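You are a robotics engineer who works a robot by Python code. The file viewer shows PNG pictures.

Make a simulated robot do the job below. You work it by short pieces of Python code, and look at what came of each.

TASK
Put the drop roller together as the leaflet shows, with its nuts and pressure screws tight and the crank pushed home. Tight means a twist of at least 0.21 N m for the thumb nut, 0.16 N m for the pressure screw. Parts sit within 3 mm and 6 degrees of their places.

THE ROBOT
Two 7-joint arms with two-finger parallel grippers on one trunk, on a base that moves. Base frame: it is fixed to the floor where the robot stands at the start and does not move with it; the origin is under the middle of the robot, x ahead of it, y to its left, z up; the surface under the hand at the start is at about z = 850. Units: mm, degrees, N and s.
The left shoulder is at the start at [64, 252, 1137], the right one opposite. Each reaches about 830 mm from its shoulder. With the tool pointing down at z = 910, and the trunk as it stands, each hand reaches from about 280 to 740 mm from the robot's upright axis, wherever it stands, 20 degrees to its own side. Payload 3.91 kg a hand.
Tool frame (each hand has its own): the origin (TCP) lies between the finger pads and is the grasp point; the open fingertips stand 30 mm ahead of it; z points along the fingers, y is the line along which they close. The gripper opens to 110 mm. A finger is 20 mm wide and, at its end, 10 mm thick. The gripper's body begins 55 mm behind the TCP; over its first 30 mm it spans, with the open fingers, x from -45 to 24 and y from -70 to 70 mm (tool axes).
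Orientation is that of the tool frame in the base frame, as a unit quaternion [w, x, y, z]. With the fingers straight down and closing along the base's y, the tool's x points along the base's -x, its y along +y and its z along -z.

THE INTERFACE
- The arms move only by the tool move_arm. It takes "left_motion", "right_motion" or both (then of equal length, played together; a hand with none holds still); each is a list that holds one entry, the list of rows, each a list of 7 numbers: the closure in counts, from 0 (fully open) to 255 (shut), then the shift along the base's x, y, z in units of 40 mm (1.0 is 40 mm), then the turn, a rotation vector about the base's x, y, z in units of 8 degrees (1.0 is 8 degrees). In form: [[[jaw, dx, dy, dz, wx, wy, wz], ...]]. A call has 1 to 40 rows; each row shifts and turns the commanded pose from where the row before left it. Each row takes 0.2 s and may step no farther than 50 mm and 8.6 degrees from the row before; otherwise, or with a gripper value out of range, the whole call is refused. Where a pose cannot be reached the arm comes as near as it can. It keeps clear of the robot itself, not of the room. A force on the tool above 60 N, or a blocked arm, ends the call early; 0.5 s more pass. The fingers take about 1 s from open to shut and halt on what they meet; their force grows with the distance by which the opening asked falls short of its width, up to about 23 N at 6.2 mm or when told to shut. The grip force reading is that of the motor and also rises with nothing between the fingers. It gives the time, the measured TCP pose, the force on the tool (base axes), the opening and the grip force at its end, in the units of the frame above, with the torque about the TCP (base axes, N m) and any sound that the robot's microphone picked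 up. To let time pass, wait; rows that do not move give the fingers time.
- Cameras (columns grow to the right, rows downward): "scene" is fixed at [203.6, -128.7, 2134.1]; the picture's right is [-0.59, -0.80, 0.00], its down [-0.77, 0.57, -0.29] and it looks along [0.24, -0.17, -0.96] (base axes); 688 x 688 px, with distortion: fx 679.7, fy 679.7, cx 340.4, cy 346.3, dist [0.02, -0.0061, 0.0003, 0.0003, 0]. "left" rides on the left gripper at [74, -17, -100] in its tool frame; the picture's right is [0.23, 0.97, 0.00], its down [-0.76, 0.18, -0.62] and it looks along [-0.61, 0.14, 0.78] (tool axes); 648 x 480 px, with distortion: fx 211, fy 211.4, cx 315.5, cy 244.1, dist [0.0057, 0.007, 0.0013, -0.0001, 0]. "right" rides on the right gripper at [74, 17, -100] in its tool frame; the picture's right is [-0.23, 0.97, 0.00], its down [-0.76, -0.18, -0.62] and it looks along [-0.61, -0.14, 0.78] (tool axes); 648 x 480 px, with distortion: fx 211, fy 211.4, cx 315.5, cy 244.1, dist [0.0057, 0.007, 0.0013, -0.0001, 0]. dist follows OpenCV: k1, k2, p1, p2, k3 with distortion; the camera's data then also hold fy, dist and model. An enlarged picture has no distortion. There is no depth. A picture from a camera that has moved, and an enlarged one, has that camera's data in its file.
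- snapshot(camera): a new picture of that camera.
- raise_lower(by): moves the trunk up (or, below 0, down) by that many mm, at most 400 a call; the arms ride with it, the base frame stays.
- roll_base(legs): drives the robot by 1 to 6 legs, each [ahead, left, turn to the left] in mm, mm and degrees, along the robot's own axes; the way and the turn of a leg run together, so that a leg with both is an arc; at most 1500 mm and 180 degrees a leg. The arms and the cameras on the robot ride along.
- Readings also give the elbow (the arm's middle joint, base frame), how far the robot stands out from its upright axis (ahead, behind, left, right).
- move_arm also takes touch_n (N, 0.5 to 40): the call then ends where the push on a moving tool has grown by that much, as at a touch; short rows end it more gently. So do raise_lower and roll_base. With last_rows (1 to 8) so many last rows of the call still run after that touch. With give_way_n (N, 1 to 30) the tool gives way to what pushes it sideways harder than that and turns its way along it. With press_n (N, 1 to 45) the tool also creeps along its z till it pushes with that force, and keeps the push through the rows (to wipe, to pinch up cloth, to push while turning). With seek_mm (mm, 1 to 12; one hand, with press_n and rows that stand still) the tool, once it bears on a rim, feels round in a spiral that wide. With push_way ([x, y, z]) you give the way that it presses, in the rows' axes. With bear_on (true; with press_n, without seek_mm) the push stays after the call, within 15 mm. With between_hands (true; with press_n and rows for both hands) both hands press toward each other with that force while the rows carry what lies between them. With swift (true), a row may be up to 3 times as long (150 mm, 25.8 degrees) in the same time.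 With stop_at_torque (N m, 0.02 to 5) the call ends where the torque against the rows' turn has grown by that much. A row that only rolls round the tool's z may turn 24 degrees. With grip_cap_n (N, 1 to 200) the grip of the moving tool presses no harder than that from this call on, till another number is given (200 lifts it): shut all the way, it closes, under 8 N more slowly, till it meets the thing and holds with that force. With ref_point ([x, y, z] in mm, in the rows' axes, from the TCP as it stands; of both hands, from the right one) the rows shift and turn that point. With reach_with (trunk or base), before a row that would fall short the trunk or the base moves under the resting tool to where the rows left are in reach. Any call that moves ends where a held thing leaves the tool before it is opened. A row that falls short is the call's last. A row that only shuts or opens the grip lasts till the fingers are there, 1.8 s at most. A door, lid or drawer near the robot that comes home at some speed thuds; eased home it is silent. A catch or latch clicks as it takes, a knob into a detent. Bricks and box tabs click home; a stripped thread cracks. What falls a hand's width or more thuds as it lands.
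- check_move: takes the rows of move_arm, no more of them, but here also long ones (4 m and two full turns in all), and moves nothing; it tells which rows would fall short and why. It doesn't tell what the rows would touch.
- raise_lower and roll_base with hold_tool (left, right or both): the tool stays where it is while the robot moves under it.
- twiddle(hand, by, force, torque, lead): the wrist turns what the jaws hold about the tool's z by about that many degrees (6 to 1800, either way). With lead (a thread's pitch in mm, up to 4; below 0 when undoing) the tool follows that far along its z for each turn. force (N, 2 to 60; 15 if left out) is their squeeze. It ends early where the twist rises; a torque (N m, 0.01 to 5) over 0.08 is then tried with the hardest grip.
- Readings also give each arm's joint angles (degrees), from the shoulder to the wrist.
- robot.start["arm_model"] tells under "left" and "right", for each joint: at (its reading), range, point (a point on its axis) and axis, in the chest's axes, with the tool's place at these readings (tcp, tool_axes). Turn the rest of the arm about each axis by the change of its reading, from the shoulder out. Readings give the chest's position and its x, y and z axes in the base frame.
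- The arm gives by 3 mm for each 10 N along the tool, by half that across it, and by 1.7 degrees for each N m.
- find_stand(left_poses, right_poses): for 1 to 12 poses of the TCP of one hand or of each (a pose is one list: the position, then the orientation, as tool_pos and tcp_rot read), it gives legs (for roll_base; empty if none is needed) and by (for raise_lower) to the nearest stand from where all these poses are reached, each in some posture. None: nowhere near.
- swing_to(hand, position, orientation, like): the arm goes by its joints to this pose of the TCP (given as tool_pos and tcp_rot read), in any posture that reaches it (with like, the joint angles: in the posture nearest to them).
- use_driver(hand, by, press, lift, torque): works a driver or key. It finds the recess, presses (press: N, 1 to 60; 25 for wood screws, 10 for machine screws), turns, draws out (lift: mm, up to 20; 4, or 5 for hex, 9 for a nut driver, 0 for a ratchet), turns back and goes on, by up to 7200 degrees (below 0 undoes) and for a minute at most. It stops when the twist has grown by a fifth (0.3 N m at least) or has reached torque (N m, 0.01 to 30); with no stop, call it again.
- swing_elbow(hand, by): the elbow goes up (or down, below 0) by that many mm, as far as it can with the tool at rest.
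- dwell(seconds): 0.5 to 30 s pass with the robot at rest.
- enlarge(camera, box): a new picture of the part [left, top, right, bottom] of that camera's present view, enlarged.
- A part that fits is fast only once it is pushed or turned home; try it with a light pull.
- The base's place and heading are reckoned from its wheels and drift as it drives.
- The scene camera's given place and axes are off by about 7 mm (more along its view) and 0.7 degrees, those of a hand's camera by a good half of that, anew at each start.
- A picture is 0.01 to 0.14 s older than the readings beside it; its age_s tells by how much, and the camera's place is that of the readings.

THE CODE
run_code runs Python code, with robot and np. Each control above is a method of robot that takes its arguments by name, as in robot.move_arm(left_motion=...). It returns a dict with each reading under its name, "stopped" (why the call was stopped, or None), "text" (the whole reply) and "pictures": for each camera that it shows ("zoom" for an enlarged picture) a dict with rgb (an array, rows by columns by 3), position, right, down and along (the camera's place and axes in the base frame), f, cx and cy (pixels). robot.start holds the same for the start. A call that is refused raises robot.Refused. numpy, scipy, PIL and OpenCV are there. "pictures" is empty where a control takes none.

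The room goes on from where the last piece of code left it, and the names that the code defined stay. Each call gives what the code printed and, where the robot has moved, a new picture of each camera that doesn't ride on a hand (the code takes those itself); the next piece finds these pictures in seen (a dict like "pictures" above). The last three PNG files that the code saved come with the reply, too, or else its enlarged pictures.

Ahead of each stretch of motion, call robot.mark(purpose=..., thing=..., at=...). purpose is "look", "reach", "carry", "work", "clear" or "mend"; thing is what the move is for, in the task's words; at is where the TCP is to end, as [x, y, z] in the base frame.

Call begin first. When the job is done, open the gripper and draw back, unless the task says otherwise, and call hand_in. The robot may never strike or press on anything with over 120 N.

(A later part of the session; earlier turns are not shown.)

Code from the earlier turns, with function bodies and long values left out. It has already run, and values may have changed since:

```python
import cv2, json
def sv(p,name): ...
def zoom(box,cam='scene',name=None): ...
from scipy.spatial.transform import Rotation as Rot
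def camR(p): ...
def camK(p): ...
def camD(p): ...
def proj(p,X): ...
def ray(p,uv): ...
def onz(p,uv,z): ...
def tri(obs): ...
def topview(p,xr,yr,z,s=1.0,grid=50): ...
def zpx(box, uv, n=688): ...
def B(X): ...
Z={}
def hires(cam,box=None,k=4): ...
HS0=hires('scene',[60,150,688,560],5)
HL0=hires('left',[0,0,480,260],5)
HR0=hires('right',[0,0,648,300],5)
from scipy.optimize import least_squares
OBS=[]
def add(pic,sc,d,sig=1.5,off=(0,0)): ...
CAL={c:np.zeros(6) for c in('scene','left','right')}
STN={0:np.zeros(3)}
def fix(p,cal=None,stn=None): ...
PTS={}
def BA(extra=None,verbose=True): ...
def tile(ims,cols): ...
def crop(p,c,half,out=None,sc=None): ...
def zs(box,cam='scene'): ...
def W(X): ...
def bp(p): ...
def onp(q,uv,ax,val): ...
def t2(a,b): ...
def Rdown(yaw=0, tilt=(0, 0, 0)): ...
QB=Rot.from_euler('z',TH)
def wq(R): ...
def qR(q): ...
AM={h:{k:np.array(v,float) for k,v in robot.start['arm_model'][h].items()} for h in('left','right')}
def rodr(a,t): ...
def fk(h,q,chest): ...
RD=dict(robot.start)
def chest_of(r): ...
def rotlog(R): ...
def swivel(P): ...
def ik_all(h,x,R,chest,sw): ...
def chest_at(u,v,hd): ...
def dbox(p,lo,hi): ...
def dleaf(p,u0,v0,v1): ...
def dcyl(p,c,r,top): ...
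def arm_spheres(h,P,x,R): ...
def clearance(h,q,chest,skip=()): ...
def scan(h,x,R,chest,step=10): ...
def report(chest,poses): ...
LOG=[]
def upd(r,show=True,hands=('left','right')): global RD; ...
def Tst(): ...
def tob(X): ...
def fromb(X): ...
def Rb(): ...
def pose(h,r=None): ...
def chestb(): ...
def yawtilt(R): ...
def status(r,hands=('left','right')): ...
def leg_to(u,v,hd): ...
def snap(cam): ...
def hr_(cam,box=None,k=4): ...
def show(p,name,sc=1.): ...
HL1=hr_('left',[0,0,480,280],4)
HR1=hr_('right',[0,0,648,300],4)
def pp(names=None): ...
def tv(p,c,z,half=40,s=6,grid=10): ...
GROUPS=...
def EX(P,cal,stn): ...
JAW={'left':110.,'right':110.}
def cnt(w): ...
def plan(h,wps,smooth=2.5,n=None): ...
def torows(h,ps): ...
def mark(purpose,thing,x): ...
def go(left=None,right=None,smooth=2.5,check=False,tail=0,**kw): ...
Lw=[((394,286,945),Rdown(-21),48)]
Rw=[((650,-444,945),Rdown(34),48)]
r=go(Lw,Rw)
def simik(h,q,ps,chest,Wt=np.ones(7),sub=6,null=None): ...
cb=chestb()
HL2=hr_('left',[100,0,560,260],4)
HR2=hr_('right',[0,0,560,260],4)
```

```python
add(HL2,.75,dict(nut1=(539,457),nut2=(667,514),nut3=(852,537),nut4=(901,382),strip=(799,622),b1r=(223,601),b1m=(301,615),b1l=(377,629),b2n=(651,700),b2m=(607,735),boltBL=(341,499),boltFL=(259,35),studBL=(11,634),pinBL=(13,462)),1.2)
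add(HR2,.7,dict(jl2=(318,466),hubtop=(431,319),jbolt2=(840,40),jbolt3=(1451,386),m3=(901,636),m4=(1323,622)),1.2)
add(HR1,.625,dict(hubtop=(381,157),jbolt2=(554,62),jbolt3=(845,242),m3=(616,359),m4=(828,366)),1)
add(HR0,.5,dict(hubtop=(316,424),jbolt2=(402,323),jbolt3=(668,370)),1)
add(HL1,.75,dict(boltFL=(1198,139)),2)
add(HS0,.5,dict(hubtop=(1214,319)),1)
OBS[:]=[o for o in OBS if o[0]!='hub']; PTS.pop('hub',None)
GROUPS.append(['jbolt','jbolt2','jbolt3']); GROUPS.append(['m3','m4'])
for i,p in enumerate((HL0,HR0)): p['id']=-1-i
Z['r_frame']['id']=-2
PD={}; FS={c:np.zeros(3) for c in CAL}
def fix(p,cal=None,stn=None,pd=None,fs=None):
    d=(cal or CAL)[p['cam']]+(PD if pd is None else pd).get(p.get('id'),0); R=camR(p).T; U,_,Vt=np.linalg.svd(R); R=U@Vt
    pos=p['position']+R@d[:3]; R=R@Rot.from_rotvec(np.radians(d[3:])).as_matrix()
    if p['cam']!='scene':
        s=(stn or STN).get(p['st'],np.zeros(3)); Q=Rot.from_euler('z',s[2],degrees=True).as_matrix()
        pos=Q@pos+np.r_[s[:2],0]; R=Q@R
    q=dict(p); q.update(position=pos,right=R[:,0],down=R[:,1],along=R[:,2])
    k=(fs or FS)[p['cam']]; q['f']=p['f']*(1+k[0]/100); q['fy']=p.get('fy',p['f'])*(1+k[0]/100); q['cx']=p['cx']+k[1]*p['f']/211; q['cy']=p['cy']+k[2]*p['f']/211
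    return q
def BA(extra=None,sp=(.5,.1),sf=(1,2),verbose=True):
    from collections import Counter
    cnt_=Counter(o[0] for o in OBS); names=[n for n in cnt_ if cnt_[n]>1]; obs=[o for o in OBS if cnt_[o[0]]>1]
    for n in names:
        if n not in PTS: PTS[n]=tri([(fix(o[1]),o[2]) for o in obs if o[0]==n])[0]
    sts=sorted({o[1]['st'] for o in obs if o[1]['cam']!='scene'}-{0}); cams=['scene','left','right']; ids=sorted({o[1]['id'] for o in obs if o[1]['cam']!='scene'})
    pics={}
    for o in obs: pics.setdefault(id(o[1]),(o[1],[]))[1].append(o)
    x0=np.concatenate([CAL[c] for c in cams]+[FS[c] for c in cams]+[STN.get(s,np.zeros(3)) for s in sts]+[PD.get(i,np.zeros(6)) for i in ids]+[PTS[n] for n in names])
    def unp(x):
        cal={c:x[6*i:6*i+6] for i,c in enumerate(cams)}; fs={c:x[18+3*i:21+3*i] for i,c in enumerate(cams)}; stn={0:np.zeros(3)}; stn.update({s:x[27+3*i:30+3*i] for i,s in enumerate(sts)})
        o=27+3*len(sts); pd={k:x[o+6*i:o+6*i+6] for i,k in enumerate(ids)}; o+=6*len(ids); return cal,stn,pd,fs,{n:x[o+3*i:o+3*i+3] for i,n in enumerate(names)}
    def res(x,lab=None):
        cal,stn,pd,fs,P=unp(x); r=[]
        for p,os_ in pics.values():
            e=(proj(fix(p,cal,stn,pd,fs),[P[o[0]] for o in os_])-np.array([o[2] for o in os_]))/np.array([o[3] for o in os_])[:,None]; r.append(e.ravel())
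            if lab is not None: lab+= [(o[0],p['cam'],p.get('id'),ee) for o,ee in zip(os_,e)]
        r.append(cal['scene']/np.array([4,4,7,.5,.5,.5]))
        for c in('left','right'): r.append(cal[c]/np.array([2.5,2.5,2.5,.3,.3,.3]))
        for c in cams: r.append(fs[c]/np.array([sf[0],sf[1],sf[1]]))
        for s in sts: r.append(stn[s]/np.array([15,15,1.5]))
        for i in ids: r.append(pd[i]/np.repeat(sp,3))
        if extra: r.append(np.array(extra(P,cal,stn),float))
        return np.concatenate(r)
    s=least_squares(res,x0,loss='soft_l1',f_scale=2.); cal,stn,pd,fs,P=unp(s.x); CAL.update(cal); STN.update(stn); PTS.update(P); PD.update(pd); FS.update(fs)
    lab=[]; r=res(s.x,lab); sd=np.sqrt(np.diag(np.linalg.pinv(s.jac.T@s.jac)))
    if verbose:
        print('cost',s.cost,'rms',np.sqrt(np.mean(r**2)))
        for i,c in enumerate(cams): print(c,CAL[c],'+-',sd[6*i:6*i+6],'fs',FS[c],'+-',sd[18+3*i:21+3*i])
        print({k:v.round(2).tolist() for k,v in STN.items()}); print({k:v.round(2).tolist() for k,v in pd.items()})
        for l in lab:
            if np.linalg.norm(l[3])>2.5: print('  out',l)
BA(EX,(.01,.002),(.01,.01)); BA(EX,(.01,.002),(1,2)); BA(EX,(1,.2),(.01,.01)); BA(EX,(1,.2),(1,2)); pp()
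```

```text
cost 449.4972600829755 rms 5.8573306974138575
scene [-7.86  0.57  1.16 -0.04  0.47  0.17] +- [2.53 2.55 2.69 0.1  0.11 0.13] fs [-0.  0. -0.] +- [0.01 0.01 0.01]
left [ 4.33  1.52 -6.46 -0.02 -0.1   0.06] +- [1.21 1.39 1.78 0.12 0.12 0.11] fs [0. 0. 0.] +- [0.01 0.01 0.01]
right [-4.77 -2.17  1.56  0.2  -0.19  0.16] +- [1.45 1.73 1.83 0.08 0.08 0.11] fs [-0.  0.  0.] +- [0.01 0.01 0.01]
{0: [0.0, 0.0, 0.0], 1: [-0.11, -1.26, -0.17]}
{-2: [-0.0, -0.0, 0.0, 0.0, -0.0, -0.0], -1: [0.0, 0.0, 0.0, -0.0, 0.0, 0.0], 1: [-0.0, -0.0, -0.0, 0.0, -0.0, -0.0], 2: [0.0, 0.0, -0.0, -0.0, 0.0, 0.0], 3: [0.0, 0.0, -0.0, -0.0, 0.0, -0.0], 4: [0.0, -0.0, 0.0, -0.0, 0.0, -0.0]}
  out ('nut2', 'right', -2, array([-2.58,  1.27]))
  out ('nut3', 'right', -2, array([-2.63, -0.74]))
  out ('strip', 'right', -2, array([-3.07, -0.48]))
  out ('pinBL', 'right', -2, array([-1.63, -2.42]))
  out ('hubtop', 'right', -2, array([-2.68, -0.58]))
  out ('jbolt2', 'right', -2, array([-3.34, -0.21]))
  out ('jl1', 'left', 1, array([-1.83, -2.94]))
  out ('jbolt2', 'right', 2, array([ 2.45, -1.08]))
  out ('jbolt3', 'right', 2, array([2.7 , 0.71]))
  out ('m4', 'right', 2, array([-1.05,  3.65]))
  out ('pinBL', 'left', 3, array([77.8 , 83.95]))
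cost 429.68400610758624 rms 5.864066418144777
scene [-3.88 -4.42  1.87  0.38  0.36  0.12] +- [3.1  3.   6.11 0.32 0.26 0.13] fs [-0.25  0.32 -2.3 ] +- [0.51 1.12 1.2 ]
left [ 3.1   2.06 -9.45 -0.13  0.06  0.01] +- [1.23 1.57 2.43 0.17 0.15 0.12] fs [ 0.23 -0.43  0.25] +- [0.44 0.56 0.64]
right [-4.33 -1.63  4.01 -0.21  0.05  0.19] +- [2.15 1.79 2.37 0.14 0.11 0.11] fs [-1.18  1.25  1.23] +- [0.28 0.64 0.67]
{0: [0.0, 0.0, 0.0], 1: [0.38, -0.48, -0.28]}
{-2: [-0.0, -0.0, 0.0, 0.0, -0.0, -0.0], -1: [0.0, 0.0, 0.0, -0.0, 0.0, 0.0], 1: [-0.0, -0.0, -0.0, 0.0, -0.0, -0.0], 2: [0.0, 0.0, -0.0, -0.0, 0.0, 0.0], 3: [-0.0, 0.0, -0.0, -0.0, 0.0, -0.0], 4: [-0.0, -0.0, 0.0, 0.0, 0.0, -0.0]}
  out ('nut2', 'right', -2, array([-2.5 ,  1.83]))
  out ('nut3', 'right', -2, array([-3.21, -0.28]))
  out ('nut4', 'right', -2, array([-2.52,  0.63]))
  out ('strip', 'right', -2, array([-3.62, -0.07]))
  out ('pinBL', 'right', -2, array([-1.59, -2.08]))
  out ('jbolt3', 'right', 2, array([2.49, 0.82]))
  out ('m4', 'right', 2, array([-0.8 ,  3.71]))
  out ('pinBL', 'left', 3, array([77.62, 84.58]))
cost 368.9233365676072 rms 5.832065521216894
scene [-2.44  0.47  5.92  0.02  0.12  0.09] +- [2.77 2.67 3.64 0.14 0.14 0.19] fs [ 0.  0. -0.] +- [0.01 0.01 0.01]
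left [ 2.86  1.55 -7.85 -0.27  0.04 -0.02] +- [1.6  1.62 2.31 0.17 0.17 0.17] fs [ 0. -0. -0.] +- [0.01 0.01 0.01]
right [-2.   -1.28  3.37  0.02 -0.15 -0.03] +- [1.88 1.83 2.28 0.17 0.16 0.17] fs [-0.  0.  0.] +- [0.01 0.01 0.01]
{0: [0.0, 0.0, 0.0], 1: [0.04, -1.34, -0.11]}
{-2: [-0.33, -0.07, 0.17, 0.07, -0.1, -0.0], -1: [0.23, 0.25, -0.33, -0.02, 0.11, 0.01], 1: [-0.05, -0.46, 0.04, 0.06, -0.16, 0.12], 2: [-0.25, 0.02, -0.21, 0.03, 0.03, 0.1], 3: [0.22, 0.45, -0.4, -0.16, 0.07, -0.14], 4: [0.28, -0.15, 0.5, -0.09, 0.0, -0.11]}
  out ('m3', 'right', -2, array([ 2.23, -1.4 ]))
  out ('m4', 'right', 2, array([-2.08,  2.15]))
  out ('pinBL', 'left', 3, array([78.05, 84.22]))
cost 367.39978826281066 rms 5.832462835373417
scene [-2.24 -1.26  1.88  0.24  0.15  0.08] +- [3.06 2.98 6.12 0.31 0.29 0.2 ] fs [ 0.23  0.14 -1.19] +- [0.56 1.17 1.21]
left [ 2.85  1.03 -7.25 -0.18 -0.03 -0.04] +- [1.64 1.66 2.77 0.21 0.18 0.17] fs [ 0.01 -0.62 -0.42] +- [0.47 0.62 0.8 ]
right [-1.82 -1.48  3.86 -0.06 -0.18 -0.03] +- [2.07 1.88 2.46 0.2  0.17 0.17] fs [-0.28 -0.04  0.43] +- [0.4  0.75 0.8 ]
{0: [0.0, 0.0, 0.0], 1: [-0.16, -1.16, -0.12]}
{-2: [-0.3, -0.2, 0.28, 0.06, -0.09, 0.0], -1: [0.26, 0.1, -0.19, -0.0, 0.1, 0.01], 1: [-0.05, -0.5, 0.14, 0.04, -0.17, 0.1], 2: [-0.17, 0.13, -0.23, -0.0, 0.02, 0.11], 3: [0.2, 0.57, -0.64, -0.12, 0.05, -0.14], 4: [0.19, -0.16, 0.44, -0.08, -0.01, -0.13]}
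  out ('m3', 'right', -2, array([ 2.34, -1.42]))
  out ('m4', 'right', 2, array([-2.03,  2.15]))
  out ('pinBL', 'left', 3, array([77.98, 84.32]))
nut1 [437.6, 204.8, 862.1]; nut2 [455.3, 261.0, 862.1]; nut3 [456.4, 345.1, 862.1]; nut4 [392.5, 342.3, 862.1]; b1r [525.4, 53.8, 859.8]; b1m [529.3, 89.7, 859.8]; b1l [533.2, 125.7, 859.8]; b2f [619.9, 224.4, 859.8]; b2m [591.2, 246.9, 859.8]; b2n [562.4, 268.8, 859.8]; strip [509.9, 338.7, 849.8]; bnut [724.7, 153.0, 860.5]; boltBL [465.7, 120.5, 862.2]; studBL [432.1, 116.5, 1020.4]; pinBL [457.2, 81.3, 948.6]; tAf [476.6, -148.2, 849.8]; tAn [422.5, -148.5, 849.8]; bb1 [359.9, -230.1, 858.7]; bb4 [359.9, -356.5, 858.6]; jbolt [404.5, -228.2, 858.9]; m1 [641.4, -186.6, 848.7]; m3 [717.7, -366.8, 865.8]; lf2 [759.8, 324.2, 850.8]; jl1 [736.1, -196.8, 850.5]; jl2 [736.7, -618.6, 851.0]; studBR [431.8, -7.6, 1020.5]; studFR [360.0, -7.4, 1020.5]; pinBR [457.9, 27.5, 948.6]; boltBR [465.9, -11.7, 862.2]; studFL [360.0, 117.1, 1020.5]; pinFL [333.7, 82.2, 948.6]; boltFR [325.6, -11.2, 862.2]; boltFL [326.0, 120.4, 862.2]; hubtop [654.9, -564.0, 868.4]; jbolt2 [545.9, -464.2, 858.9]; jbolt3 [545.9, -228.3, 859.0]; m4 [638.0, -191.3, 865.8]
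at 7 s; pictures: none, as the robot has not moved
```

```python
OBS[:]=[(('boltBR',)+o[1:] if (o[0]=='pinBL' and o[1] is HL2) else o) for o in OBS if not(o[0]=='m3' and o[1]['id' if 'id' in o[1] else 'cam'] in(-2,'scene'))]
for c in FS: FS[c]=np.zeros(3)
BA(EX,(.5,.12),(.01,.01)); pp()
from scipy.ndimage import map_coordinates, gaussian_filter
def seg(a,b,n=None,m=.08):
    a,b=np.array(a,float),np.array(b,float); t=np.linspace(m,1-m,n or 8)[:,None]; d=b-a
    return a+t*d,np.tile(d/np.linalg.norm(d),(len(t),1))
def arc(c,e1,e2,r,a0=0,a1=360,n=24):
    t=np.radians(a0+(np.arange(n)+.5)*(a1-a0)/n)[:,None]; e1,e2=np.array(e1,float),np.array(e2,float)
    return np.array(c,float)+r*(np.cos(t)*e1+np.sin(t)*e2),-np.sin(t)*e1+np.cos(t)*e2
def poly(ps,ns,close=True):
    ns=[ns]*len(ps) if np.isscalar(ns) else ns
    return [seg(ps[i],ps[(i+1)%len(ps)],ns[i]) for i in range(len(ps)-(0 if close else 1))]
EX_,EY_,EZ_=np.eye(3)
DIM=dict(a=16.,b=46.,c=62.,t=8.,H=145.,hs=54.,su=36.,sh=170.5,sr=2.6,L=22.5,Lb=15.5,T=12.25,C=9.,g=7.4,hl=20.,hm=45.,ht=20.,s0=47.,s1=77.,sw=34.,sz=90.,pu=62.,pv=27.2,pz=98.5,bl=47.,bw=13.,bh=10.,br=3.8,bc=4.3,nr=14.,nh=12.,ni=3.5)
def m_frame(D,o,cam=None):
    E=[];Bx=[]; a,b,c,t,H,hs=[D[k] for k in('a','b','c','t','H','hs')]
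    for sv_ in(1,-1):
        v0,v1=sv_*c-t,sv_*c+t; use=o.get('side',0) in(0,sv_)
        for su in(1,-1):
            Bx.append(([min(su*a,su*b),v0,0],[max(su*a,su*b),v1,H])); Bx.append(([su*D['su']-3,sv_*c-3,H],[su*D['su']+3,sv_*c+3,D['sh']-1]))
            if not use: continue
            P=[(su*a,v0,H),(su*b,v0,H),(su*b,v1,H),(su*a,v1,H)]; E+=poly(P,[14,10,14,10])
            E+=[seg(p,(p[0],p[1],o.get('zlo',hs)),14) for p in P]
            E.append(arc((su*D['su'],sv_*c,D['sh']),EX_,EY_,D['sr'],n=10))
        Bx.append(([-a,v0,0],[a,v1,hs]))
        if use and 'zlo' not in o: E+=poly([(-a,v0,hs),(a,v0,hs),(a,v1,hs),(-a,v1,hs)],[10,6,10,6])
    for su in(1,-1):
        Bx.append(([min(su*D['s0'],su*D['s1']),-D['sw'],D['sz']-6],[max(su*D['s0'],su*D['s1']),D['sw'],D['sz']]))
        if o.get('shelf',True): E+=poly([(su*D['s0'],-D['sw'],D['sz']),(su*D['s1'],-D['sw'],D['sz']),(su*D['s1'],D['sw'],D['sz']),(su*D['s0'],D['sw'],D['sz'])],[8,12,8,12])
    return E,Bx
def m_block(D,o,cam=None):
    L,Lb,T,C,g=[D[k] for k in('L','Lb','T','C','g')]; k=o['kind']; h=D[{'low':'hl','mid':'hm','top':'ht'}[k]]; E=[]
    for s in(1,-1):
        for z in(0,h):
            gg=g if (z==h and k!='top') or (z==0 and k!='low') else 0.01
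            P=[(s*gg,T,z),(s*L,T,z),(s*L,C,z),(s*Lb,C,z),(s*Lb,-C,z),(s*L,-C,z),(s*L,-T,z),(s*gg,-T,z)]
            E+=poly(P,[10,3,5,12,5,3,10,12],close=(gg>1 and z==h))
        for y in(T,-T,C,-C): E.append(seg((s*L,y,0),(s*L,y,h),10))
        if k!='top': E.append(arc((0,s*T,h),EX_,-EZ_,g,0,180,10))
        if k!='low': E.append(arc((0,s*T,0),EX_,EZ_,g,0,180,10))
    Bx=[([-L,C,0],[-g,T,h]),([g,C,0],[L,T,h]),([-L,-T,0],[-g,-C,h]),([g,-T,0],[L,-C,h]),([-Lb,-T,0],[-g,T,h]),([g,-T,0],[Lb,T,h]),([-g,-T,0 if k=='low' else g],[g,T,h if k=='top' else h-g])]
    return E,Bx
def m_fingers(D,o,cam=None):
    w=o['w']/2; return [],[([-11,w-.3,-55],[11,w+20,8]),([-11,-w-20,-55],[11,-w+.3,8]),([-11,w-.3,-55],[11,w+12,31]),([-11,-w-12,-55],[11,-w+.3,31]),([-45,-75,-120],[26,75,-53])]
def obj(model,pos,yaw=0,rx=0,ry=0,**o): return dict(model=model,p=np.array(list(pos)+[rx,ry,yaw],float),o=o)
def oR(p): return (Rot.from_rotvec(np.radians([p[3],p[4],0]))*Rot.from_euler('z',p[5],degrees=True)).as_matrix()
def toolof(pic):
    s=STN.get(pic['st'],np.zeros(3)); Q=Rot.from_euler('z',s[2],degrees=True); return B(Q.apply(pic['tool'][0])+np.r_[s[:2],0]),QB.inv()*Q*pic['tool'][1]
def fingers_of(pic,w):
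    x,R=toolof(pic); return dict(model=m_fingers,p=None,o=dict(w=w),x=x,R=R.as_matrix())
def oxr(ob,p=None):
    if ob['p'] is None: return ob['x'],ob['R']
    p=ob['p'] if p is None else p; return p[:3],oR(p)
def samples(ob,D,cam,p=None):
    x,R=oxr(ob,p); E,_=ob['model'](D,ob['o'],(cam-x)@R)
    return np.concatenate([e[0] for e in E])@R.T+x,np.concatenate([e[1] for e in E])@R.T
def visible(X,cam,objs,D,eps=.5):
    vis=np.ones(len(X),bool)
    for ob in objs:
        x,R=oxr(ob); o=(cam-x)@R; d=(X-x)@R-o; d[np.abs(d)<1e-9]=1e-9
        for lo,hi in ob['model'](D,ob['o'],o)[1]:
            t0=(np.array(lo)+eps-o)/d; t1=(np.array(hi)-eps-o)/d; tn=np.minimum(t0,t1).max(1); tf=np.maximum(t0,t1).min(1)
            vis&=~((tn<tf)&(tn<1)&(tf>0))
    return vis
def efit(pics,objs,free,dims=(),occ=(),rng=(2.,1.2,.8,.5,.5),thr=1.2,prior=None,quiet=False,occ_pic=None):
    """free: per object string of indices into (x,y,z,rx,ry,yaw)"""
    Q=[bp(p) for p in pics]
    for p in pics:
        if 'sm' not in p: p['sm']=gaussian_filter(p['rgb'].astype(np.float32)**.6*9,(1.2,1.2,0))
    idx=[(i,int(k)) for i,f in enumerate(free) for k in f]; x_init=np.array([objs[i]['p'][k] for i,k in idx]+[DIM[k] for k in dims])
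    def unp(x):
        ps=[o['p'].copy() for o in objs]
        for v,(i,k) in zip(x,idx): ps[i][k]=v
        D=dict(DIM); D.update(zip(dims,x[len(idx):])); return ps,D
    x=x_init.copy()
    for R_ in rng:
        M=[]
        for j,(p,q) in enumerate(zip(pics,Q)):
            Hh,Ww=p['rgb'].shape[:2]
            for i,ob in enumerate(objs):
                X,Tn=samples(ob,DIM,q['position']); uv=proj(q,X); t=proj(q,X+.1*Tn)-uv; tl=np.linalg.norm(t,axis=1); t/=tl[:,None]+1e-9; n=np.c_[-t[:,1],t[:,0]]
                ppm=q['f']/((X-q['position'])@q['along']); ok=visible(X,q['position'],list(objs)+list(occ)+(occ_pic[j] if occ_pic else []),DIM)&(uv[:,0]>8)&(uv[:,0]<Ww-8)&(uv[:,1]>8)&(uv[:,1]<Hh-8)&(tl>.025*ppm)
                I=np.where(ok)[0]
                if not len(I): continue
                rp=np.maximum(R_*ppm[I],2.5); s=np.linspace(-1,1,41)[None,:]*rp[:,None]
                def prof(off): 
                    P=uv[I,None,:]+(s+off)[...,None]*n[I,None,:]
                    return np.stack([sum(map_coordinates(p['sm'][...,c],[P[...,1]+k*t[I,None,1],P[...,0]+k*t[I,None,0]],order=1,mode='nearest') for k in(-2,0,2))/3 for c in range(3)],-1)
                g=np.linalg.norm(prof(.7)-prof(-.7),axis=-1)/1.4; pk=np.zeros_like(g); pk[:,1:-1]=np.where((g[:,1:-1]>=g[:,2:])&(g[:,1:-1]>=g[:,:-2]),g[:,1:-1],0)
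                k=(pk*np.exp(-.7*np.linspace(-1,1,41)**2)).argmax(1); gm=pk[np.arange(len(I)),k]; good=gm>thr
                M.append((j,i,I[good],(uv[I]+s[np.arange(len(I)),k][:,None]*n[I])[good],n[I][good],np.minimum(gm[good]/6,1)**.5,ppm[I][good]))
        def res(x,mm=False):
            ps,D=unp(x); r=[]
            for j,i,I,tg,n,w,ppm in M:
                if len(I): e=((proj(Q[j],samples(objs[i],D,Q[j]['position'],ps[i])[0][I])-tg)*n).sum(1); r.append(e/ppm if mm else e*w/np.hypot(.8,.15*ppm))
            if not mm:
                r.append((x-x_init)/(3. if prior is None else np.array(prior)))
            return np.concatenate(r)
        s_=least_squares(res,x,loss='cauchy',f_scale=1.5); x=s_.x; ps,D=unp(x); DIM.update(D)
        for o,p in zip(objs,ps): o['p']=p
    e=res(x,True)
    if not quiet:
        print('n',len(e),'med|e| %.2f'%np.median(np.abs(e)),[o['p'].round(2).tolist() for o in objs],{k:round(float(DIM[k]),2) for k in dims})
def ov(pic,objs,occ=(),size=700,pad=8,around=None):
    q=bp(pic); Xs=[]
    for ob in objs:
        X,_=samples(ob,DIM,q['position']); Xs.append(X[visible(X,q['position'],list(objs)+list(occ),DIM)])
    X=np.concatenate(Xs); uv=proj(q,X if around is None else around); Hh,Ww=pic['rgb'].shape[:2]; uv=np.clip(uv,0,[Ww,Hh]); c=(uv.min(0)+uv.max(0))/2; half=(uv.max(0)-uv.min(0)).max()/2*1.1+pad
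    k=crop(q,c,half,sc=size/2/half); im=k['rgb'].copy()
    for Xo,col in zip(Xs,[(0,255,0),(0,255,255),(255,255,0),(255,0,255)]*3):
        for u in proj(k,Xo):
            if abs(u).max()<5000: cv2.circle(im,(int(u[0]*16),int(u[1]*16)),20,col,-1,cv2.LINE_AA,4)
    return im
FR=obj(m_frame,(396,54.6,850),0.1); Z['r_frame']['id']=-2
pics=[HR0,HL1,HR1,HL2,Z['s_frame']]
efit(pics,[FR],['015'],dims=('a','b','c','t','H','hs','su','sh','sr','s0','s1','sw','sz'),rng=(3,2,1.2,.8,.6))
sv(tile([ov(p,[FR],size=640) for p in pics[:4]],2),'a.png')
lowA=obj(m_block,(394,283,850),-21,kind='low'); lowB=obj(m_block,(650,-447,850),34,kind='low'); midA=obj(m_block,(322,296,850),18,kind='mid'); greyA=obj(m_block,(360,212,850),-6,kind='top')
efit([HL0,HL1,HL2],[lowA,midA,greyA],['015']*3,dims=('L','Lb','T','C','g','hl','hm','ht'),rng=(4,3,2,1.2,.8,.5,.5)); efit([HR1,HR2],[lowB],['0125'],rng=(4,3,2,1.2,.8,.5))
sv(tile([ov(HL2,[o],size=450) for o in(lowA,midA,greyA)]+[ov(HL1,[o],size=450) for o in(lowA,midA)]+[ov(HR2,[lowB],size=450)],3),'b.png')
```

```text
cost 46.79328744499753 rms 0.5145453441986093
scene [-3.17  0.65  5.38  0.04  0.18  0.11] +- [2.6  2.56 3.2  0.12 0.13 0.16] fs [ 0.  0. -0.] +- [0.01 0.01 0.01]
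left [ 3.08  1.49 -7.97 -0.28 -0.02  0.  ] +- [1.34 1.48 2.09 0.15 0.14 0.14] fs [ 0. -0.  0.] +- [0.01 0.01 0.01]
right [-2.17 -1.38  3.13  0.06 -0.23 -0.03] +- [1.63 1.74 2.12 0.14 0.13 0.14] fs [-0.  0.  0.] +- [0.01 0.01 0.01]
{0: [0.0, 0.0, 0.0], 1: [0.23, -1.41, -0.12]}
{-2: [-0.18, -0.03, 0.01, 0.02, -0.1, -0.01], -1: [0.12, 0.08, -0.0, -0.01, 0.09, -0.0], 1: [-0.08, -0.27, 0.09, 0.11, -0.15, 0.09], 2: [-0.02, 0.03, -0.25, 0.02, 0.04, 0.1], 3: [0.06, 0.24, -0.27, -0.15, 0.04, -0.09], 4: [0.12, -0.05, 0.36, -0.02, 0.02, -0.1]}
  out ('m4', 'right', 2, array([-1.27,  2.6 ]))
nut1 [438.5, 204.3, 861.6]; nut2 [456.2, 260.6, 861.6]; nut3 [457.4, 344.8, 861.6]; nut4 [393.4, 342.1, 861.5]; b1r [526.2, 53.1, 859.7]; b1m [530.1, 89.0, 859.7]; b1l [534.1, 125.0, 859.7]; b2f [621.0, 223.6, 859.7]; b2m [592.2, 246.1, 859.7]; b2n [563.4, 268.0, 859.7]; strip [511.0, 338.3, 849.2]; bnut [725.7, 152.0, 860.6]; boltBL [466.4, 119.8, 862.1]; studBL [432.6, 116.0, 1020.5]; pinBL [458.3, 81.3, 948.2]; tAf [477.2, -148.8, 850.2]; tAn [423.0, -149.2, 850.2]; bb1 [360.2, -230.5, 861.1]; bb4 [360.1, -356.6, 861.1]; jbolt [404.9, -228.8, 859.6]; m1 [642.4, -187.4, 848.4]; m3 [718.7, -366.9, 864.6]; lf2 [761.0, 323.1, 850.9]; jl1 [737.0, -197.5, 850.4]; jl2 [737.3, -619.3, 851.0]; studBR [432.3, -8.0, 1020.5]; studFR [360.3, -7.7, 1020.5]; pinBR [458.6, 27.0, 948.2]; boltBR [466.6, -12.3, 862.1]; studFL [360.4, 116.9, 1020.5]; pinFL [334.0, 82.0, 948.2]; boltFR [325.9, -11.7, 862.1]; boltFL [326.5, 120.2, 862.1]; hubtop [655.0, -564.2, 869.4]; jbolt2 [546.2, -464.8, 859.6]; jbolt3 [546.5, -229.0, 859.7]; m4 [639.0, -190.7, 864.6]
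n 1621 med|e| 0.23 [[396.38, 54.58, 850.0, 0.0, 0.0, -0.06]] {'a': 16.32, 'b': 45.87, 'c': 61.91, 't': 7.44, 'H': 144.23, 'hs': 51.37, 'su': 36.05, 'sh': 170.97, 'sr': 1.95, 's0': 47.53, 's1': 77.88, 'sw': 33.14, 'sz': 89.25}
n 1493 med|e| 0.20 [[393.91, 284.12, 850.0, 0.0, 0.0, -21.65], [324.35, 296.91, 850.0, 0.0, 0.0, 18.97], [359.67, 212.55, 850.0, 0.0, 0.0, -8.1]] {'L': 21.87, 'Lb': 15.29, 'T': 11.86, 'C': 8.88, 'g': 7.26, 'hl': 18.47, 'hm': 49.82, 'ht': 19.68}
n 419 med|e| 0.17 [[651.68, -449.11, 852.52, 0.0, 0.0, 34.74]] {}
at 7 s; pictures: a.png, b.png
```

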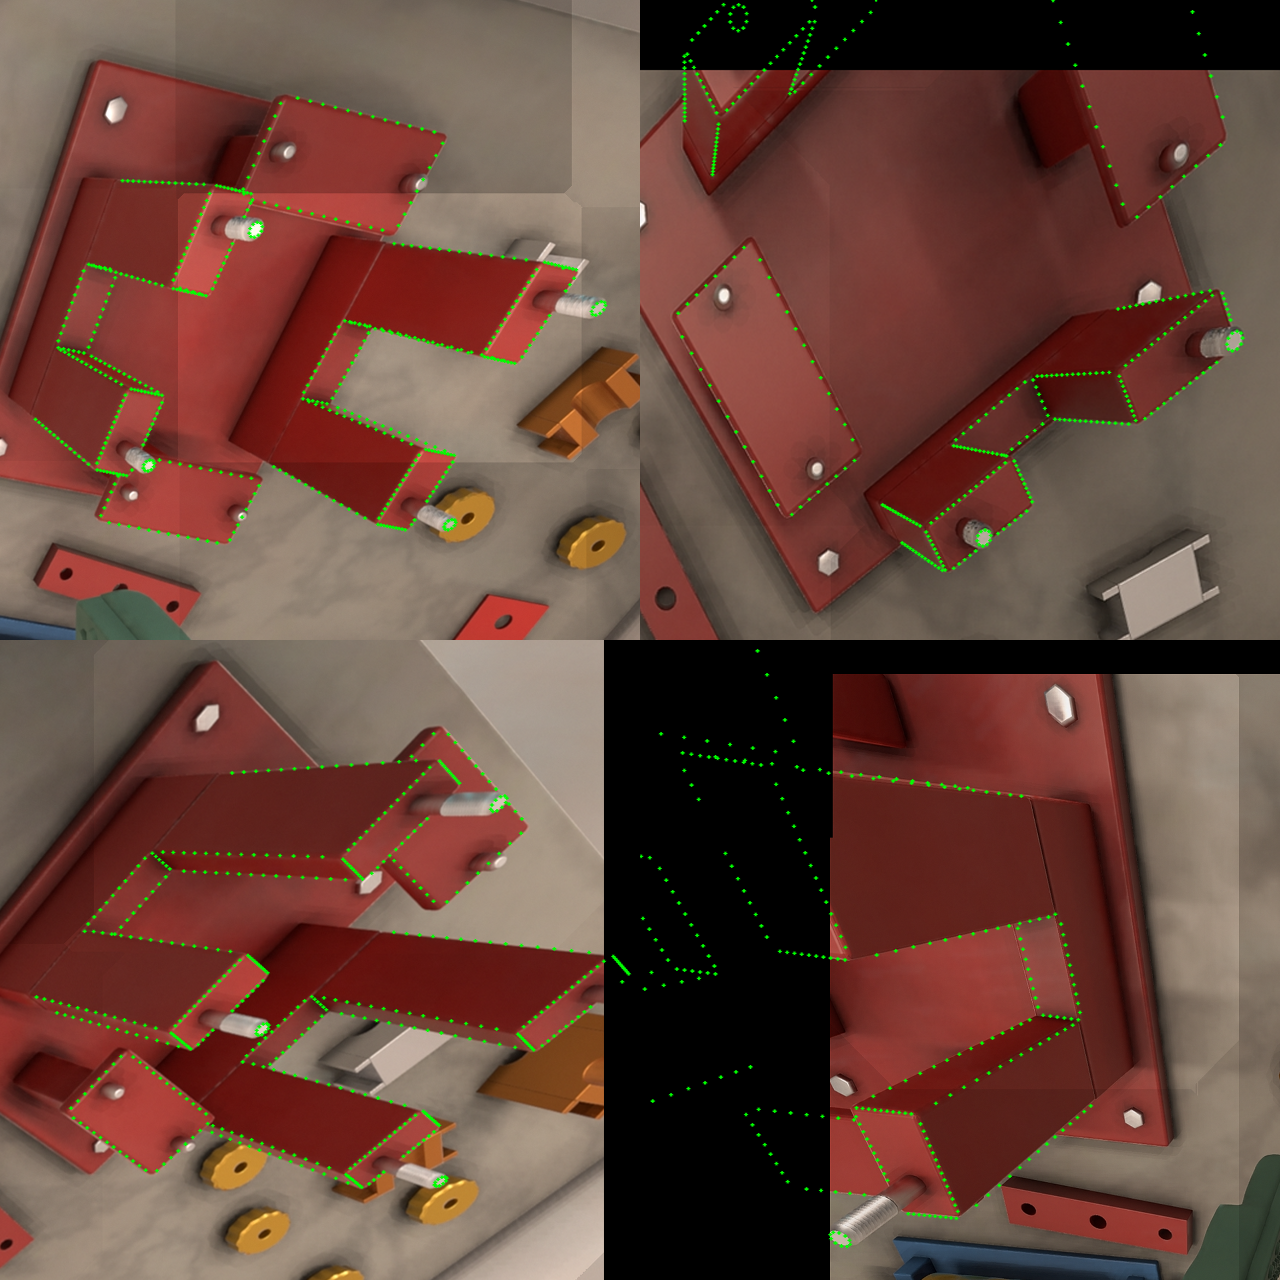

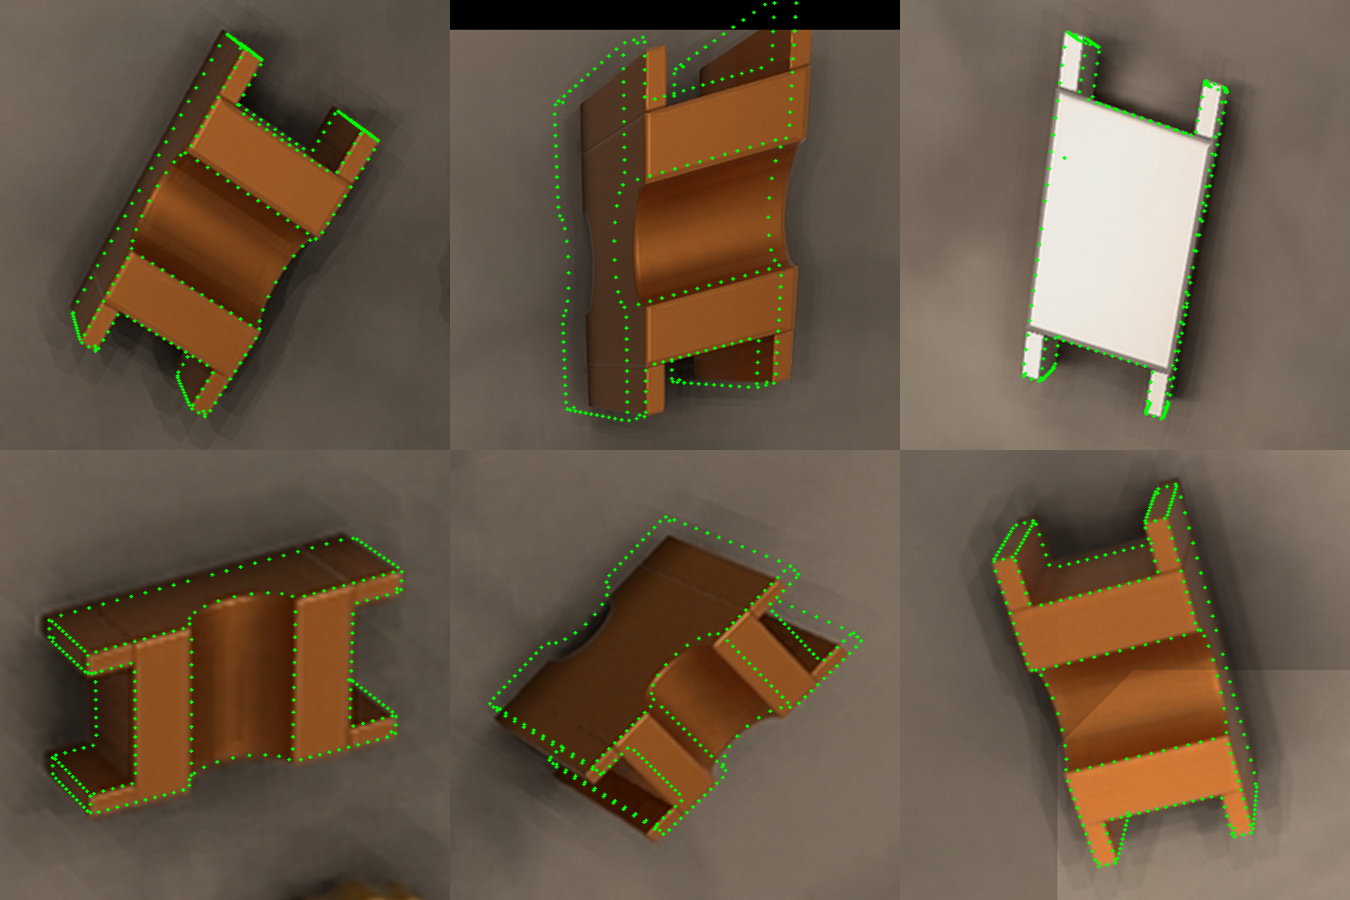

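```python
DIM.update(hm=45.,L=22.,T=12.,Lb=15.25,C=8.85); midA['p'][:2]=(325,300)
efit([HL0,HL1,HL2],[midA],['015'],dims=('hm',),rng=(3,2,1.2,.8,.5,.5))
HL1['tool']=(np.array(LOG[0]['left_tool_pos']),qR(LOG[0]['left_tcp_rot'])); HR1['tool']=(np.array(LOG[0]['right_tool_pos']),qR(LOG[0]['right_tcp_rot']))
def intool(p,cal=True):
    """picture with its pose in the tool frame (nominal mount + fitted error)"""
    x,R=p['tool']; M=R.as_matrix(); q=dict(p); C=camR(p).T; U,_,Vt=np.linalg.svd(C); C=U@Vt; d=CAL[p['cam']]*cal
    pos=M.T@(p['position']+C@d[:3]-x); C=M.T@C@Rot.from_rotvec(np.radians(d[3:])).as_matrix(); q.update(position=pos,right=C[:,0],down=C[:,1],along=C[:,2]); return q
ims=[];FC={}
for nm,p,w in(('L1',HL1,110),('L2',HL2,50),('R1',HR1,109.9),('R2',HR2,49)):
    q=intool(p); print(nm,intool(p,0)['position'],q['position'])
    for s in(-1,1):
        c=proj(q,[0,s*(w/2+2),22])[0]; k=crop(q,c,90,sc=2.); FC[nm,s]=k; im=k['rgb'].copy()
        for X in([10,s*w/2,30],[-10,s*w/2,30],[10,s*(w/2+10),30],[10,s*w/2,0]): cv2.circle(im,tuple(proj(k,X)[0].round().astype(int).tolist()),2,(255,255,0),-1)
        ims.append(im)
sv(tile(ims,4),'a.png')
```

```text
n 635 med|e| 0.24 [[324.09, 301.63, 850.0, 0.0, 0.0, 18.84]] {'hm': 43.32}
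L1 [ 72.32 -16.76 -99.71] [  76.75  -14.65 -106.85]
L2 [ 72.24 -18.34 -98.7 ] [  76.64  -16.21 -105.86]
R1 [ 73.5   16.49 -99.9 ] [ 73.16  14.17 -96.6 ]
R2 [ 74.73  17.84 -99.7 ] [ 74.37  15.53 -96.39]
at 7 s; pictures: a.png
```

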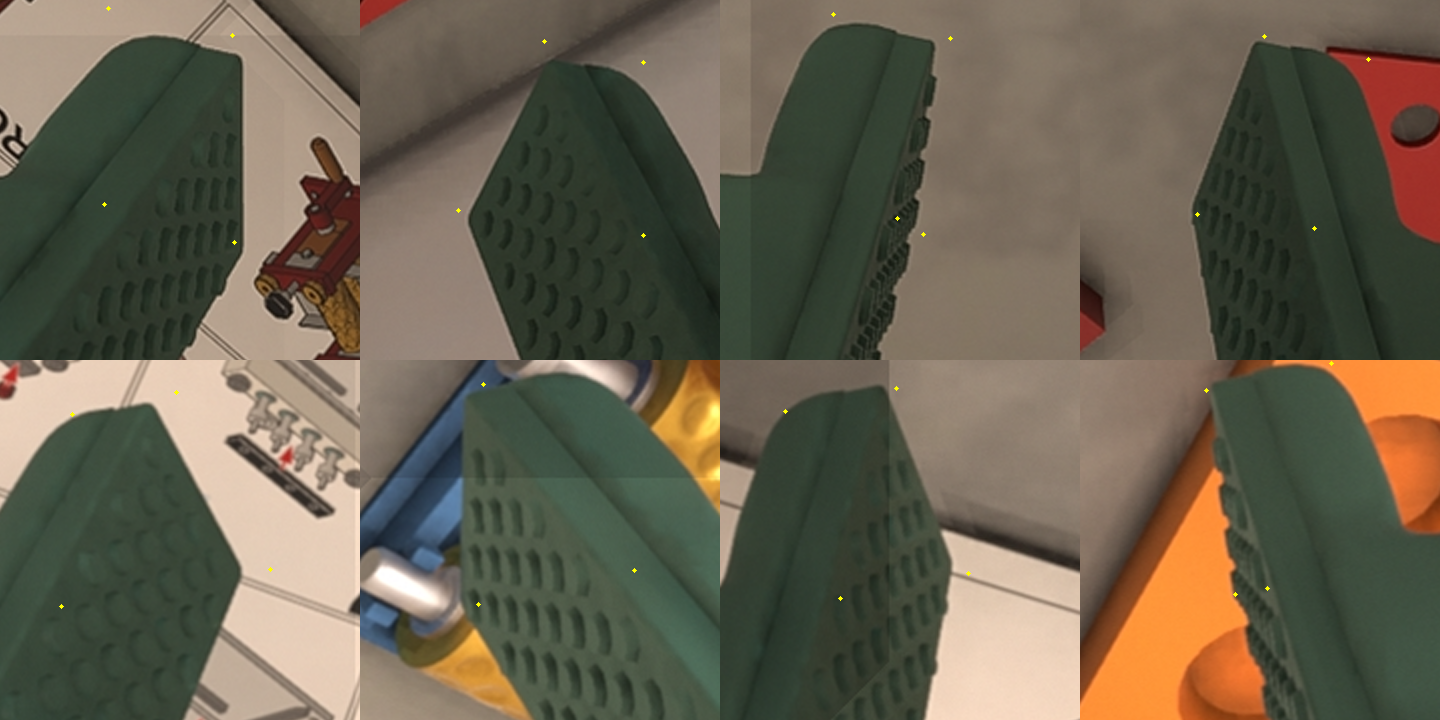

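```python
FO={'left':[('L1',-1,110,1,(241,56)),('L1',-1,110,-1,(243,250)),('L1',1,110,1,(193,60)),('L1',1,110,-1,(109,218)),('L2',-1,50,1,(214,42)),('L2',1,50,1,(175,42)),('L2',1,50,-1,(113,212))],
'right':[('R1',-1,109.9,1,(153,44)),('R1',-1,109.9,-1,(241,212)),('R1',1,109.9,1,(106,37)),('R1',1,109.9,-1,(102,238)),('R2',-1,49,1,(164,26)),('R2',-1,49,-1,(231,202)),('R2',1,49,1,(133,21))]}
NOM={}
for h,ps in(('left',(HL1,HL2)),('right',(HR1,HR2))):
    Rs=Rot.from_matrix([camR(intool(p,0)).T for p in ps]); print(h,np.degrees((Rs[0].inv()*Rs[1]).as_rotvec()))
    sg=-1 if h=='left' else 1; al=np.array([-74,-17*sg,95.]); al/=np.linalg.norm(al); rt=np.array([-17*sg,74,0.]); rt/=np.linalg.norm(rt); Cn=np.array([rt,np.cross(al,rt),al]).T
    print(Cn.T.round(3).tolist(),np.degrees((Rot.from_matrix(Cn).inv()*Rs).as_rotvec()).tolist())
    NOM[h]=(np.array([74,17*sg,-100.]),Cn)
def camtool(h,d):
    x,C=NOM[h]; return x+C@d[:3],C@Rot.from_rotvec(np.radians(d[3:])).as_matrix()
def fres(x,pr=True):
    r=[]
    for i,h in enumerate(('left','right')):
        pos,C=camtool(h,x[6*i:6*i+6])
        for nm,s,w,sx,uv in FO[h]:
            q=dict(FC[nm,s],position=pos,right=C[:,0],down=C[:,1],along=C[:,2]); r+=list((proj(q,[sx*x[12],s*(w/2+x[13]),30])[0]-uv)/2)
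        r+=list((x[6*i+3:6*i+6]-CAL[h][3:])/.2)+list((x[6*i:6*i+3]-CAL[h][:3])/4)
    return np.array(r)
s=least_squares(fres,np.r_[CAL['left'],CAL['right'],10,0]); print(s.x,np.sqrt(np.diag(np.linalg.inv(s.jac.T@s.jac))),s.fun.round(1)); print(CAL)
```

```text
left [ 0.26 -0.05  0.04]
[[0.224, 0.975, 0.0], [-0.761, 0.175, -0.624], [-0.608, 0.14, 0.781]] [[-0.139133275399988, 0.21635729748517493, -0.15306814296023424], [0.12212637278053293, 0.16327734265585145, -0.11352823509912134]]
right [-0.09  0.1   0.09]
[[-0.224, 0.975, 0.0], [-0.761, -0.175, -0.624], [-0.608, -0.14, 0.781]] [[0.12312802881095472, -0.22865667213774052, 0.1792363123799982], [0.03529345191834798, -0.12440095228962558, 0.26771870783644725]]
[ 2.72  2.15 -8.76 -0.22 -0.   -0.18 -1.59 -1.48  2.68  0.09 -0.16  0.27  9.5   0.86] [0.54 0.54 0.54 0.19 0.18 0.09 0.49 0.5  0.49 0.19 0.17 0.08 0.06 0.15] [-0.1  0.5 -0.4 -0.  -0.9  0.4  0.6  0.3 -0.2  0.3  0.5  0.1  0.5 -1.7  0.3  0.1 -0.9 -0.1  0.2 -0.2 -0.6 -0.3  0.7 -0.9  0.1 -1.6  0.   1.7 -0.4 -0.2  0.6
  0.1 -0.3  1.2  0.2  0.3  1.5  0.1 -0.  -0.1]
{'scene': array([-3.17,  0.65,  5.38,  0.04,  0.18,  0.11]), 'left': array([ 3.08,  1.49, -7.97, -0.28, -0.02,  0.  ]), 'right': array([-2.17, -1.38,  3.13,  0.06, -0.23, -0.03])}
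at 7 s; pictures: none, as the robot has not moved
```

```python
FING=s.x.copy(); FINGJ=np.linalg.cholesky(np.linalg.inv(np.linalg.inv(s.jac.T@s.jac)[:12,:12])).T
EX0=EX
def EX(P,cal,stn): return list(EX0(P,cal,stn))+list(FINGJ@(np.r_[cal['left'],cal['right']]-FING[:12])*.7)
BA(EX,(.5,.12),(.01,.01))
efit([HR0,HL1,HR1,HL2],[FR],['0125'],rng=(2,1.2,.8,.6)); efit([HL1,HL2],[lowA,midA,greyA],['0125']*3,rng=(2,1.2,.8,.5,.5)); efit([HR1,HR2],[lowB],['0125'],rng=(2,1.2,.8,.5))
def preview(h,ps,q0=None,verbose=True,skip=()):
    cb=chestb(); q0=RD[h+'_joint angles'] if q0 is None else q0; qs=simik(h,q0,ps,cb,sub=3); lim=AM[h]['range']
    cl=[clearance(h,q,cb,skip) for q in qs]; mg=np.minimum(qs-lim[:,0],lim[:,1]-qs); err=max(np.linalg.norm(fk(h,q,cb)[0]-p[0]) for q,p in zip(qs,ps))
    i=int(np.argmin([c[0] for c in cl]))
    if verbose: print(f' pre {h[0]}: {len(ps)} rows; min clr',cl[i],'row',i,'; margins',mg.min(0).round().astype(int).tolist(),'err %.1f'%err,'; end q',qs[-1].round().astype(int).tolist(),'sw %.0f'%swivel(fk(h,qs[-1],cb)[2]))
    return qs,cl[i][0]
def go(left=None,right=None,smooth=2.5,check=False,tail=0,minclr=5,skip=(),**kw):
    w={h:v for h,v in(('left',left),('right',right)) if v}; ps={h:plan(h,v,smooth) for h,v in w.items()}; N=max(len(p) for p in ps.values())
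    ps={h:plan(h,v,smooth,N) for h,v in w.items()}; ps={h:p+[p[-1]]*tail for h,p in ps.items()}; rows={h:torows(h,p) for h,p in ps.items()}; N+=tail
    clr=min(preview(h,p,skip=skip)[1] for h,p in ps.items()); txt=robot.check_move(**{h+'_motion':[r[:40]] for h,r in rows.items()})['text']
    if check: print(txt); return ps
    if 'every row' not in txt or clr<minclr: raise RuntimeError('NOT RUN: %s clr %s'%(txt,clr))
    for i in range(0,N,40):
        r=robot.move_arm(**{h+'_motion':[v[i:i+40]] for h,v in rows.items()},**kw)
        if r['stopped']: break
    for h in ps: JAW[h]=ps[h][-1][2]
    upd(r,hands=list(ps)); return r
def q_swivel(h,sw):
    cb=chestb(); q0=np.array(RD[h+'_joint angles']); x,R=fk(h,q0,cb)[:2]; return min((q for q,m in ik_all(h,x,R,cb,sw)),key=lambda q:np.abs(q-q0).sum())
yA=lowA['p'][5]; 
Lw=[((lowA['p'][0],lowA['p'][1],965),Rdown(80),44),((lowA['p'][0],lowA['p'][1],935),Rdown(yA+180),44),((lowA['p'][0],lowA['p'][1],885),None)]
Rw=[((651.7,-449,935),Rdown(34.7),44),((651.7,-449,885),None),((651.7,-449,1000),None),((600,-300,1090),None),((397,-8,1060),Rdown(0)),((397,-8,965),None)]
preview('left',plan('left',Lw)); preview('right',plan('right',Rw[:2]))
for sw in(-105,-100,-90,-80,-70):
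    q=q_swivel('right',sw); print(sw,fk('right',q,chestb())[2][3],clearance('right',q,chestb())); preview('right',plan('right',Rw[:2]),q); preview('right',plan('right',Rw),q)
```

```text
cost 50.483360460813806 rms 0.5285704762540157
scene [-2.95  0.64  6.49  0.01  0.16  0.19] +- [2.09 2.3  1.67 0.11 0.1  0.11] fs [ 0.  0. -0.] +- [0.01 0.01 0.01]
left [ 2.68  2.01 -8.58 -0.27 -0.01 -0.02] +- [0.34 0.36 0.72 0.12 0.11 0.09] fs [ 0. -0.  0.] +- [0.01 0.01 0.01]
right [-1.37 -1.55  2.79  0.07 -0.22  0.11] +- [0.29 0.33 0.66 0.12 0.1  0.08] fs [-0.  0. -0.] +- [0.01 0.01 0.01]
{0: [0.0, 0.0, 0.0], 1: [0.25, -0.92, -0.13]}
{-2: [-0.29, 0.02, 0.02, 0.0, -0.12, -0.06], -1: [0.24, 0.03, 0.07, -0.02, 0.1, 0.08], 1: [0.01, -0.39, 0.2, 0.11, -0.13, 0.16], 2: [-0.13, 0.03, -0.21, -0.0, 0.03, 0.03], 3: [0.12, 0.36, -0.35, -0.17, 0.03, -0.05], 4: [0.12, -0.0, 0.25, -0.03, 0.02, -0.14]}
  out ('m4', 'right', 2, array([-1.26,  2.77]))
n 1352 med|e| 0.25 [[396.19, 54.9, 851.13, 0.0, 0.0, -0.14]] {}
n 1228 med|e| 0.25 [[393.88, 284.24, 850.96, 0.0, 0.0, -21.78], [323.43, 302.27, 849.08, 0.0, 0.0, 18.94], [359.59, 212.58, 851.5, 0.0, 0.0, -8.18]] {}
n 410 med|e| 0.15 [[651.57, -449.44, 852.59, 0.0, 0.0, 34.64]] {}
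 pre l: 26 rows; min clr (43, 'lwall5') row 12 ; margins [51, 57, 63, 55, 66, 14, 1] err 0.0 ; end q [106, 40, -84, 88, -98, 88, -14] sw 95
 pre r: 6 rows; min clr (16, 'pistons4') row 5 ; margins [55, 76, 98, 12, 56, 1, 15] err 0.0 ; end q [-11, 61, 42, 129, -108, 104, -157] sw -110
-105 [ 511.05 -686.85 1089.38] (36, 'rwall3')
 pre r: 6 rows; min clr (20, 'rwall3') row 4 ; margins [36, 72, 83, 12, 61, 9, 18] err 0.0 ; end q [-30, 68, 53, 129, -103, 93, -154] sw -97
 pre r: 27 rows; min clr (21, 'rwall3') row 3 ; margins [29, 0, 62, 12, 64, 5, 18] err 153.4 ; end q [-37, 147, 85, 124, -66, 86, -51] sw -76
-100 [ 507.77 -692.04 1112.95] (31, 'rwall3')
 pre r: 6 rows; min clr (17, 'rwall3') row 3 ; margins [18, 71, 68, 12, 64, 14, 19] err 0.0 ; end q [-48, 72, 66, 129, -100, 85, -152] sw -89
 pre r: 27 rows; min clr (17, 'rwall3') row 3 ; margins [17, 0, 50, 12, 67, 8, 19] err 147.6 ; end q [-41, 147, 87, 123, -69, 88, -51] sw -79
-90 [ 501.24 -696.11 1161.13] (27, 'rwall3')
 pre r: 6 rows; min clr (20, 'rwall3') row 2 ; margins [68, 40, 63, 12, 69, 23, 21] err 0.0 ; end q [94, 106, -84, 129, -95, 74, -151] sw -77
 pre r: 27 rows; min clr (17, 'rwall3') row 6 ; margins [49, 35, 64, 12, 72, 2, 20] err 0.0 ; end q [113, 12, -83, 112, -91, 97, -41] sw -96
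-80 [ 495.02 -691.66 1209.19] (31, 'rwall3')
 pre r: 6 rows; min clr (30, 'rwall3') row 1 ; margins [95, 36, 82, 12, 72, 33, 21] err 0.0 ; end q [69, 108, -65, 129, -92, 66, -150] sw -68
 pre r: 27 rows; min clr (26, 'rwall3') row 6 ; margins [51, 34, 66, 12, 71, 0, 18] err 0.0 ; end q [111, 12, -81, 112, -93, 99, -41] sw -99
-70 [ 489.23 -678.88 1255.79] (44, 'rwall3')
 pre r: 6 rows; min clr (43, 'rwall3') row 1 ; margins [111, 31, 93, 12, 74, 42, 20] err 0.0 ; end q [54, 111, -54, 129, -90, 60, -150] sw -61
 pre r: 27 rows; min clr (41, 'rwall3') row 6 ; margins [37, 0, 70, 12, 78, 27, 17] err 159.4 ; end q [-29, 147, 77, 126, -62, 80, -53] sw -68
at 7 s; pictures: none, as the robot has not moved
```

```python
for via in ([(600,-300,1090)],[(650,-330,1060)],[(680,-250,1070)],[(620,-200,1060)]):
    Rw=[((651.7,-449,935),Rdown(34.7),44),((651.7,-449,885),None),((651.7,-449,960),None)]+[(v,None) for v in via]+[((397,-8,1060),Rdown(0)),((397,-8,965),None)]
    ps=plan('right',Rw); qs,_=preview('right',ps)
for p,q in zip(ps,qs): print(p[0].round(),q.round(),clearance('right',q,chestb()))
print(B(tri([(fix(HR1),np.array((708,143))/.625),(fix(HR0),np.array((496,369))/.5)])[0]),B(tri([(fix(HR1),np.array((951,96))/.625),(fix(HR0),np.array((637,301))/.5)])[0]))
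```

```text
pre r: 26 rows; min clr (28, 'pistons3') row 2 ; margins [25, 0, 57, 11, 60, 1, 16] err 160.6 ; end q [-41, 147, 90, 119, -68, 89, -56] sw -81
 pre r: 27 rows; min clr (28, 'pistons3') row 2 ; margins [26, 1, 59, 12, 60, 1, 16] err 150.2 ; end q [-40, 146, 88, 124, -68, 87, -51] sw -79
 pre r: 28 rows; min clr (28, 'pistons3') row 2 ; margins [4, 0, 37, 12, 60, 1, 16] err 145.6 ; end q [-39, 147, 84, 123, -68, 86, -52] sw -76
 pre r: 27 rows; min clr (28, 'pistons3') row 2 ; margins [23, 0, 59, 12, 60, 1, 16] err 145.8 ; end q [-43, 147, 88, 121, -71, 90, -52] sw -81
[ 643. -425.  983.] [  -4.   71.   49.  132.  -92.  114. -146.] (38, 'pistons3')
[ 646. -433.  966.] [  -6.   68.   49.  131.  -95.  113. -149.] (31, 'pistons3')
[ 650. -443.  936.] [  -8.   64.   47.  130. -100.  111. -153.] (28, 'pistons3')
[ 651. -448.  912.] [ -10.   62.   45.  130. -104.  108. -156.] (30, 'pistons3')
[ 652. -449.  912.] [ -10.   62.   45.  129. -104.  108. -156.] (30, 'pistons4')
[ 651. -446.  934.] [  -8.   64.   48.  130. -101.  111. -154.] (28, 'pistons3')
[ 650. -433.  960.] [  -6.   68.   48.  131.  -96.  112. -150.] (31, 'pistons3')
[ 646. -407.  977.] [  -3.   74.   45.  131.  -91.  109. -143.] (50, 'pistons3')
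[ 642. -375.  990.] [  -2.   83.   41.  131.  -87.  103. -137.] (63, 'rwall3')
[ 638. -343. 1003.] [  -2.   93.   39.  131.  -82.   96. -132.] (81, 'rwall3')
[ 634. -311. 1015.] [  -4.  102.   39.  129.  -77.   90. -129.] (107, 'rwall3')
[ 630. -279. 1028.] [  -7.  111.   41.  127.  -73.   85. -126.] (117, 'jelly0')
[ 626. -247. 1041.] [  -9.  118.   44.  124.  -69.   82. -124.] (117, 'jelly0')
[ 619. -217. 1052.] [ -11.  124.   47.  121.  -65.   79. -122.] (117, 'jelly0')
[ 603. -189. 1058.] [ -12.  130.   49.  120.  -63.   77. -117.] (117, 'jelly0')
[ 580. -166. 1060.] [ -13.  135.   50.  121.  -61.   74. -109.] (117, 'jelly0')
[ 554. -143. 1060.] [ -14.  141.   52.  121.  -58.   72. -101.] (117, 'jelly0')
[ 527. -120. 1060.] [-14. 146.  54. 120. -56.  69. -93.] (117, 'jelly0')
[ 501.  -98. 1060.] [-26. 147.  69. 119. -62.  77. -79.] (117, 'jelly0')
[ 475.  -75. 1060.] [-43. 147.  88. 119. -71.  90. -66.] (117, 'jelly0')
[ 449.  -52. 1060.] [-43. 147.  88. 119. -71.  90. -62.] (117, 'jelly0')
[ 423.  -30. 1059.] [-43. 147.  88. 120. -71.  90. -58.] (117, 'jelly0')
[ 405.  -15. 1048.] [-43. 147.  88. 120. -71.  90. -55.] (117, 'jelly0')
[ 397.   -8. 1023.] [-43. 147.  88. 121. -71.  90. -53.] (117, 'jelly0')
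[397.  -8. 992.] [-43. 147.  88. 121. -71.  90. -52.] (117, 'jelly0')
[397.  -8. 972.] [-43. 147.  88. 121. -71.  90. -52.] (117, 'jelly0')
[397.  -8. 965.] [-43. 147.  88. 121. -71.  90. -52.] (117, 'jelly0')
[ 535.51 -346.8   952.03] [ 460.32 -237.38  987.8 ]
at 7 s; pictures: none, as the robot has not moved
```

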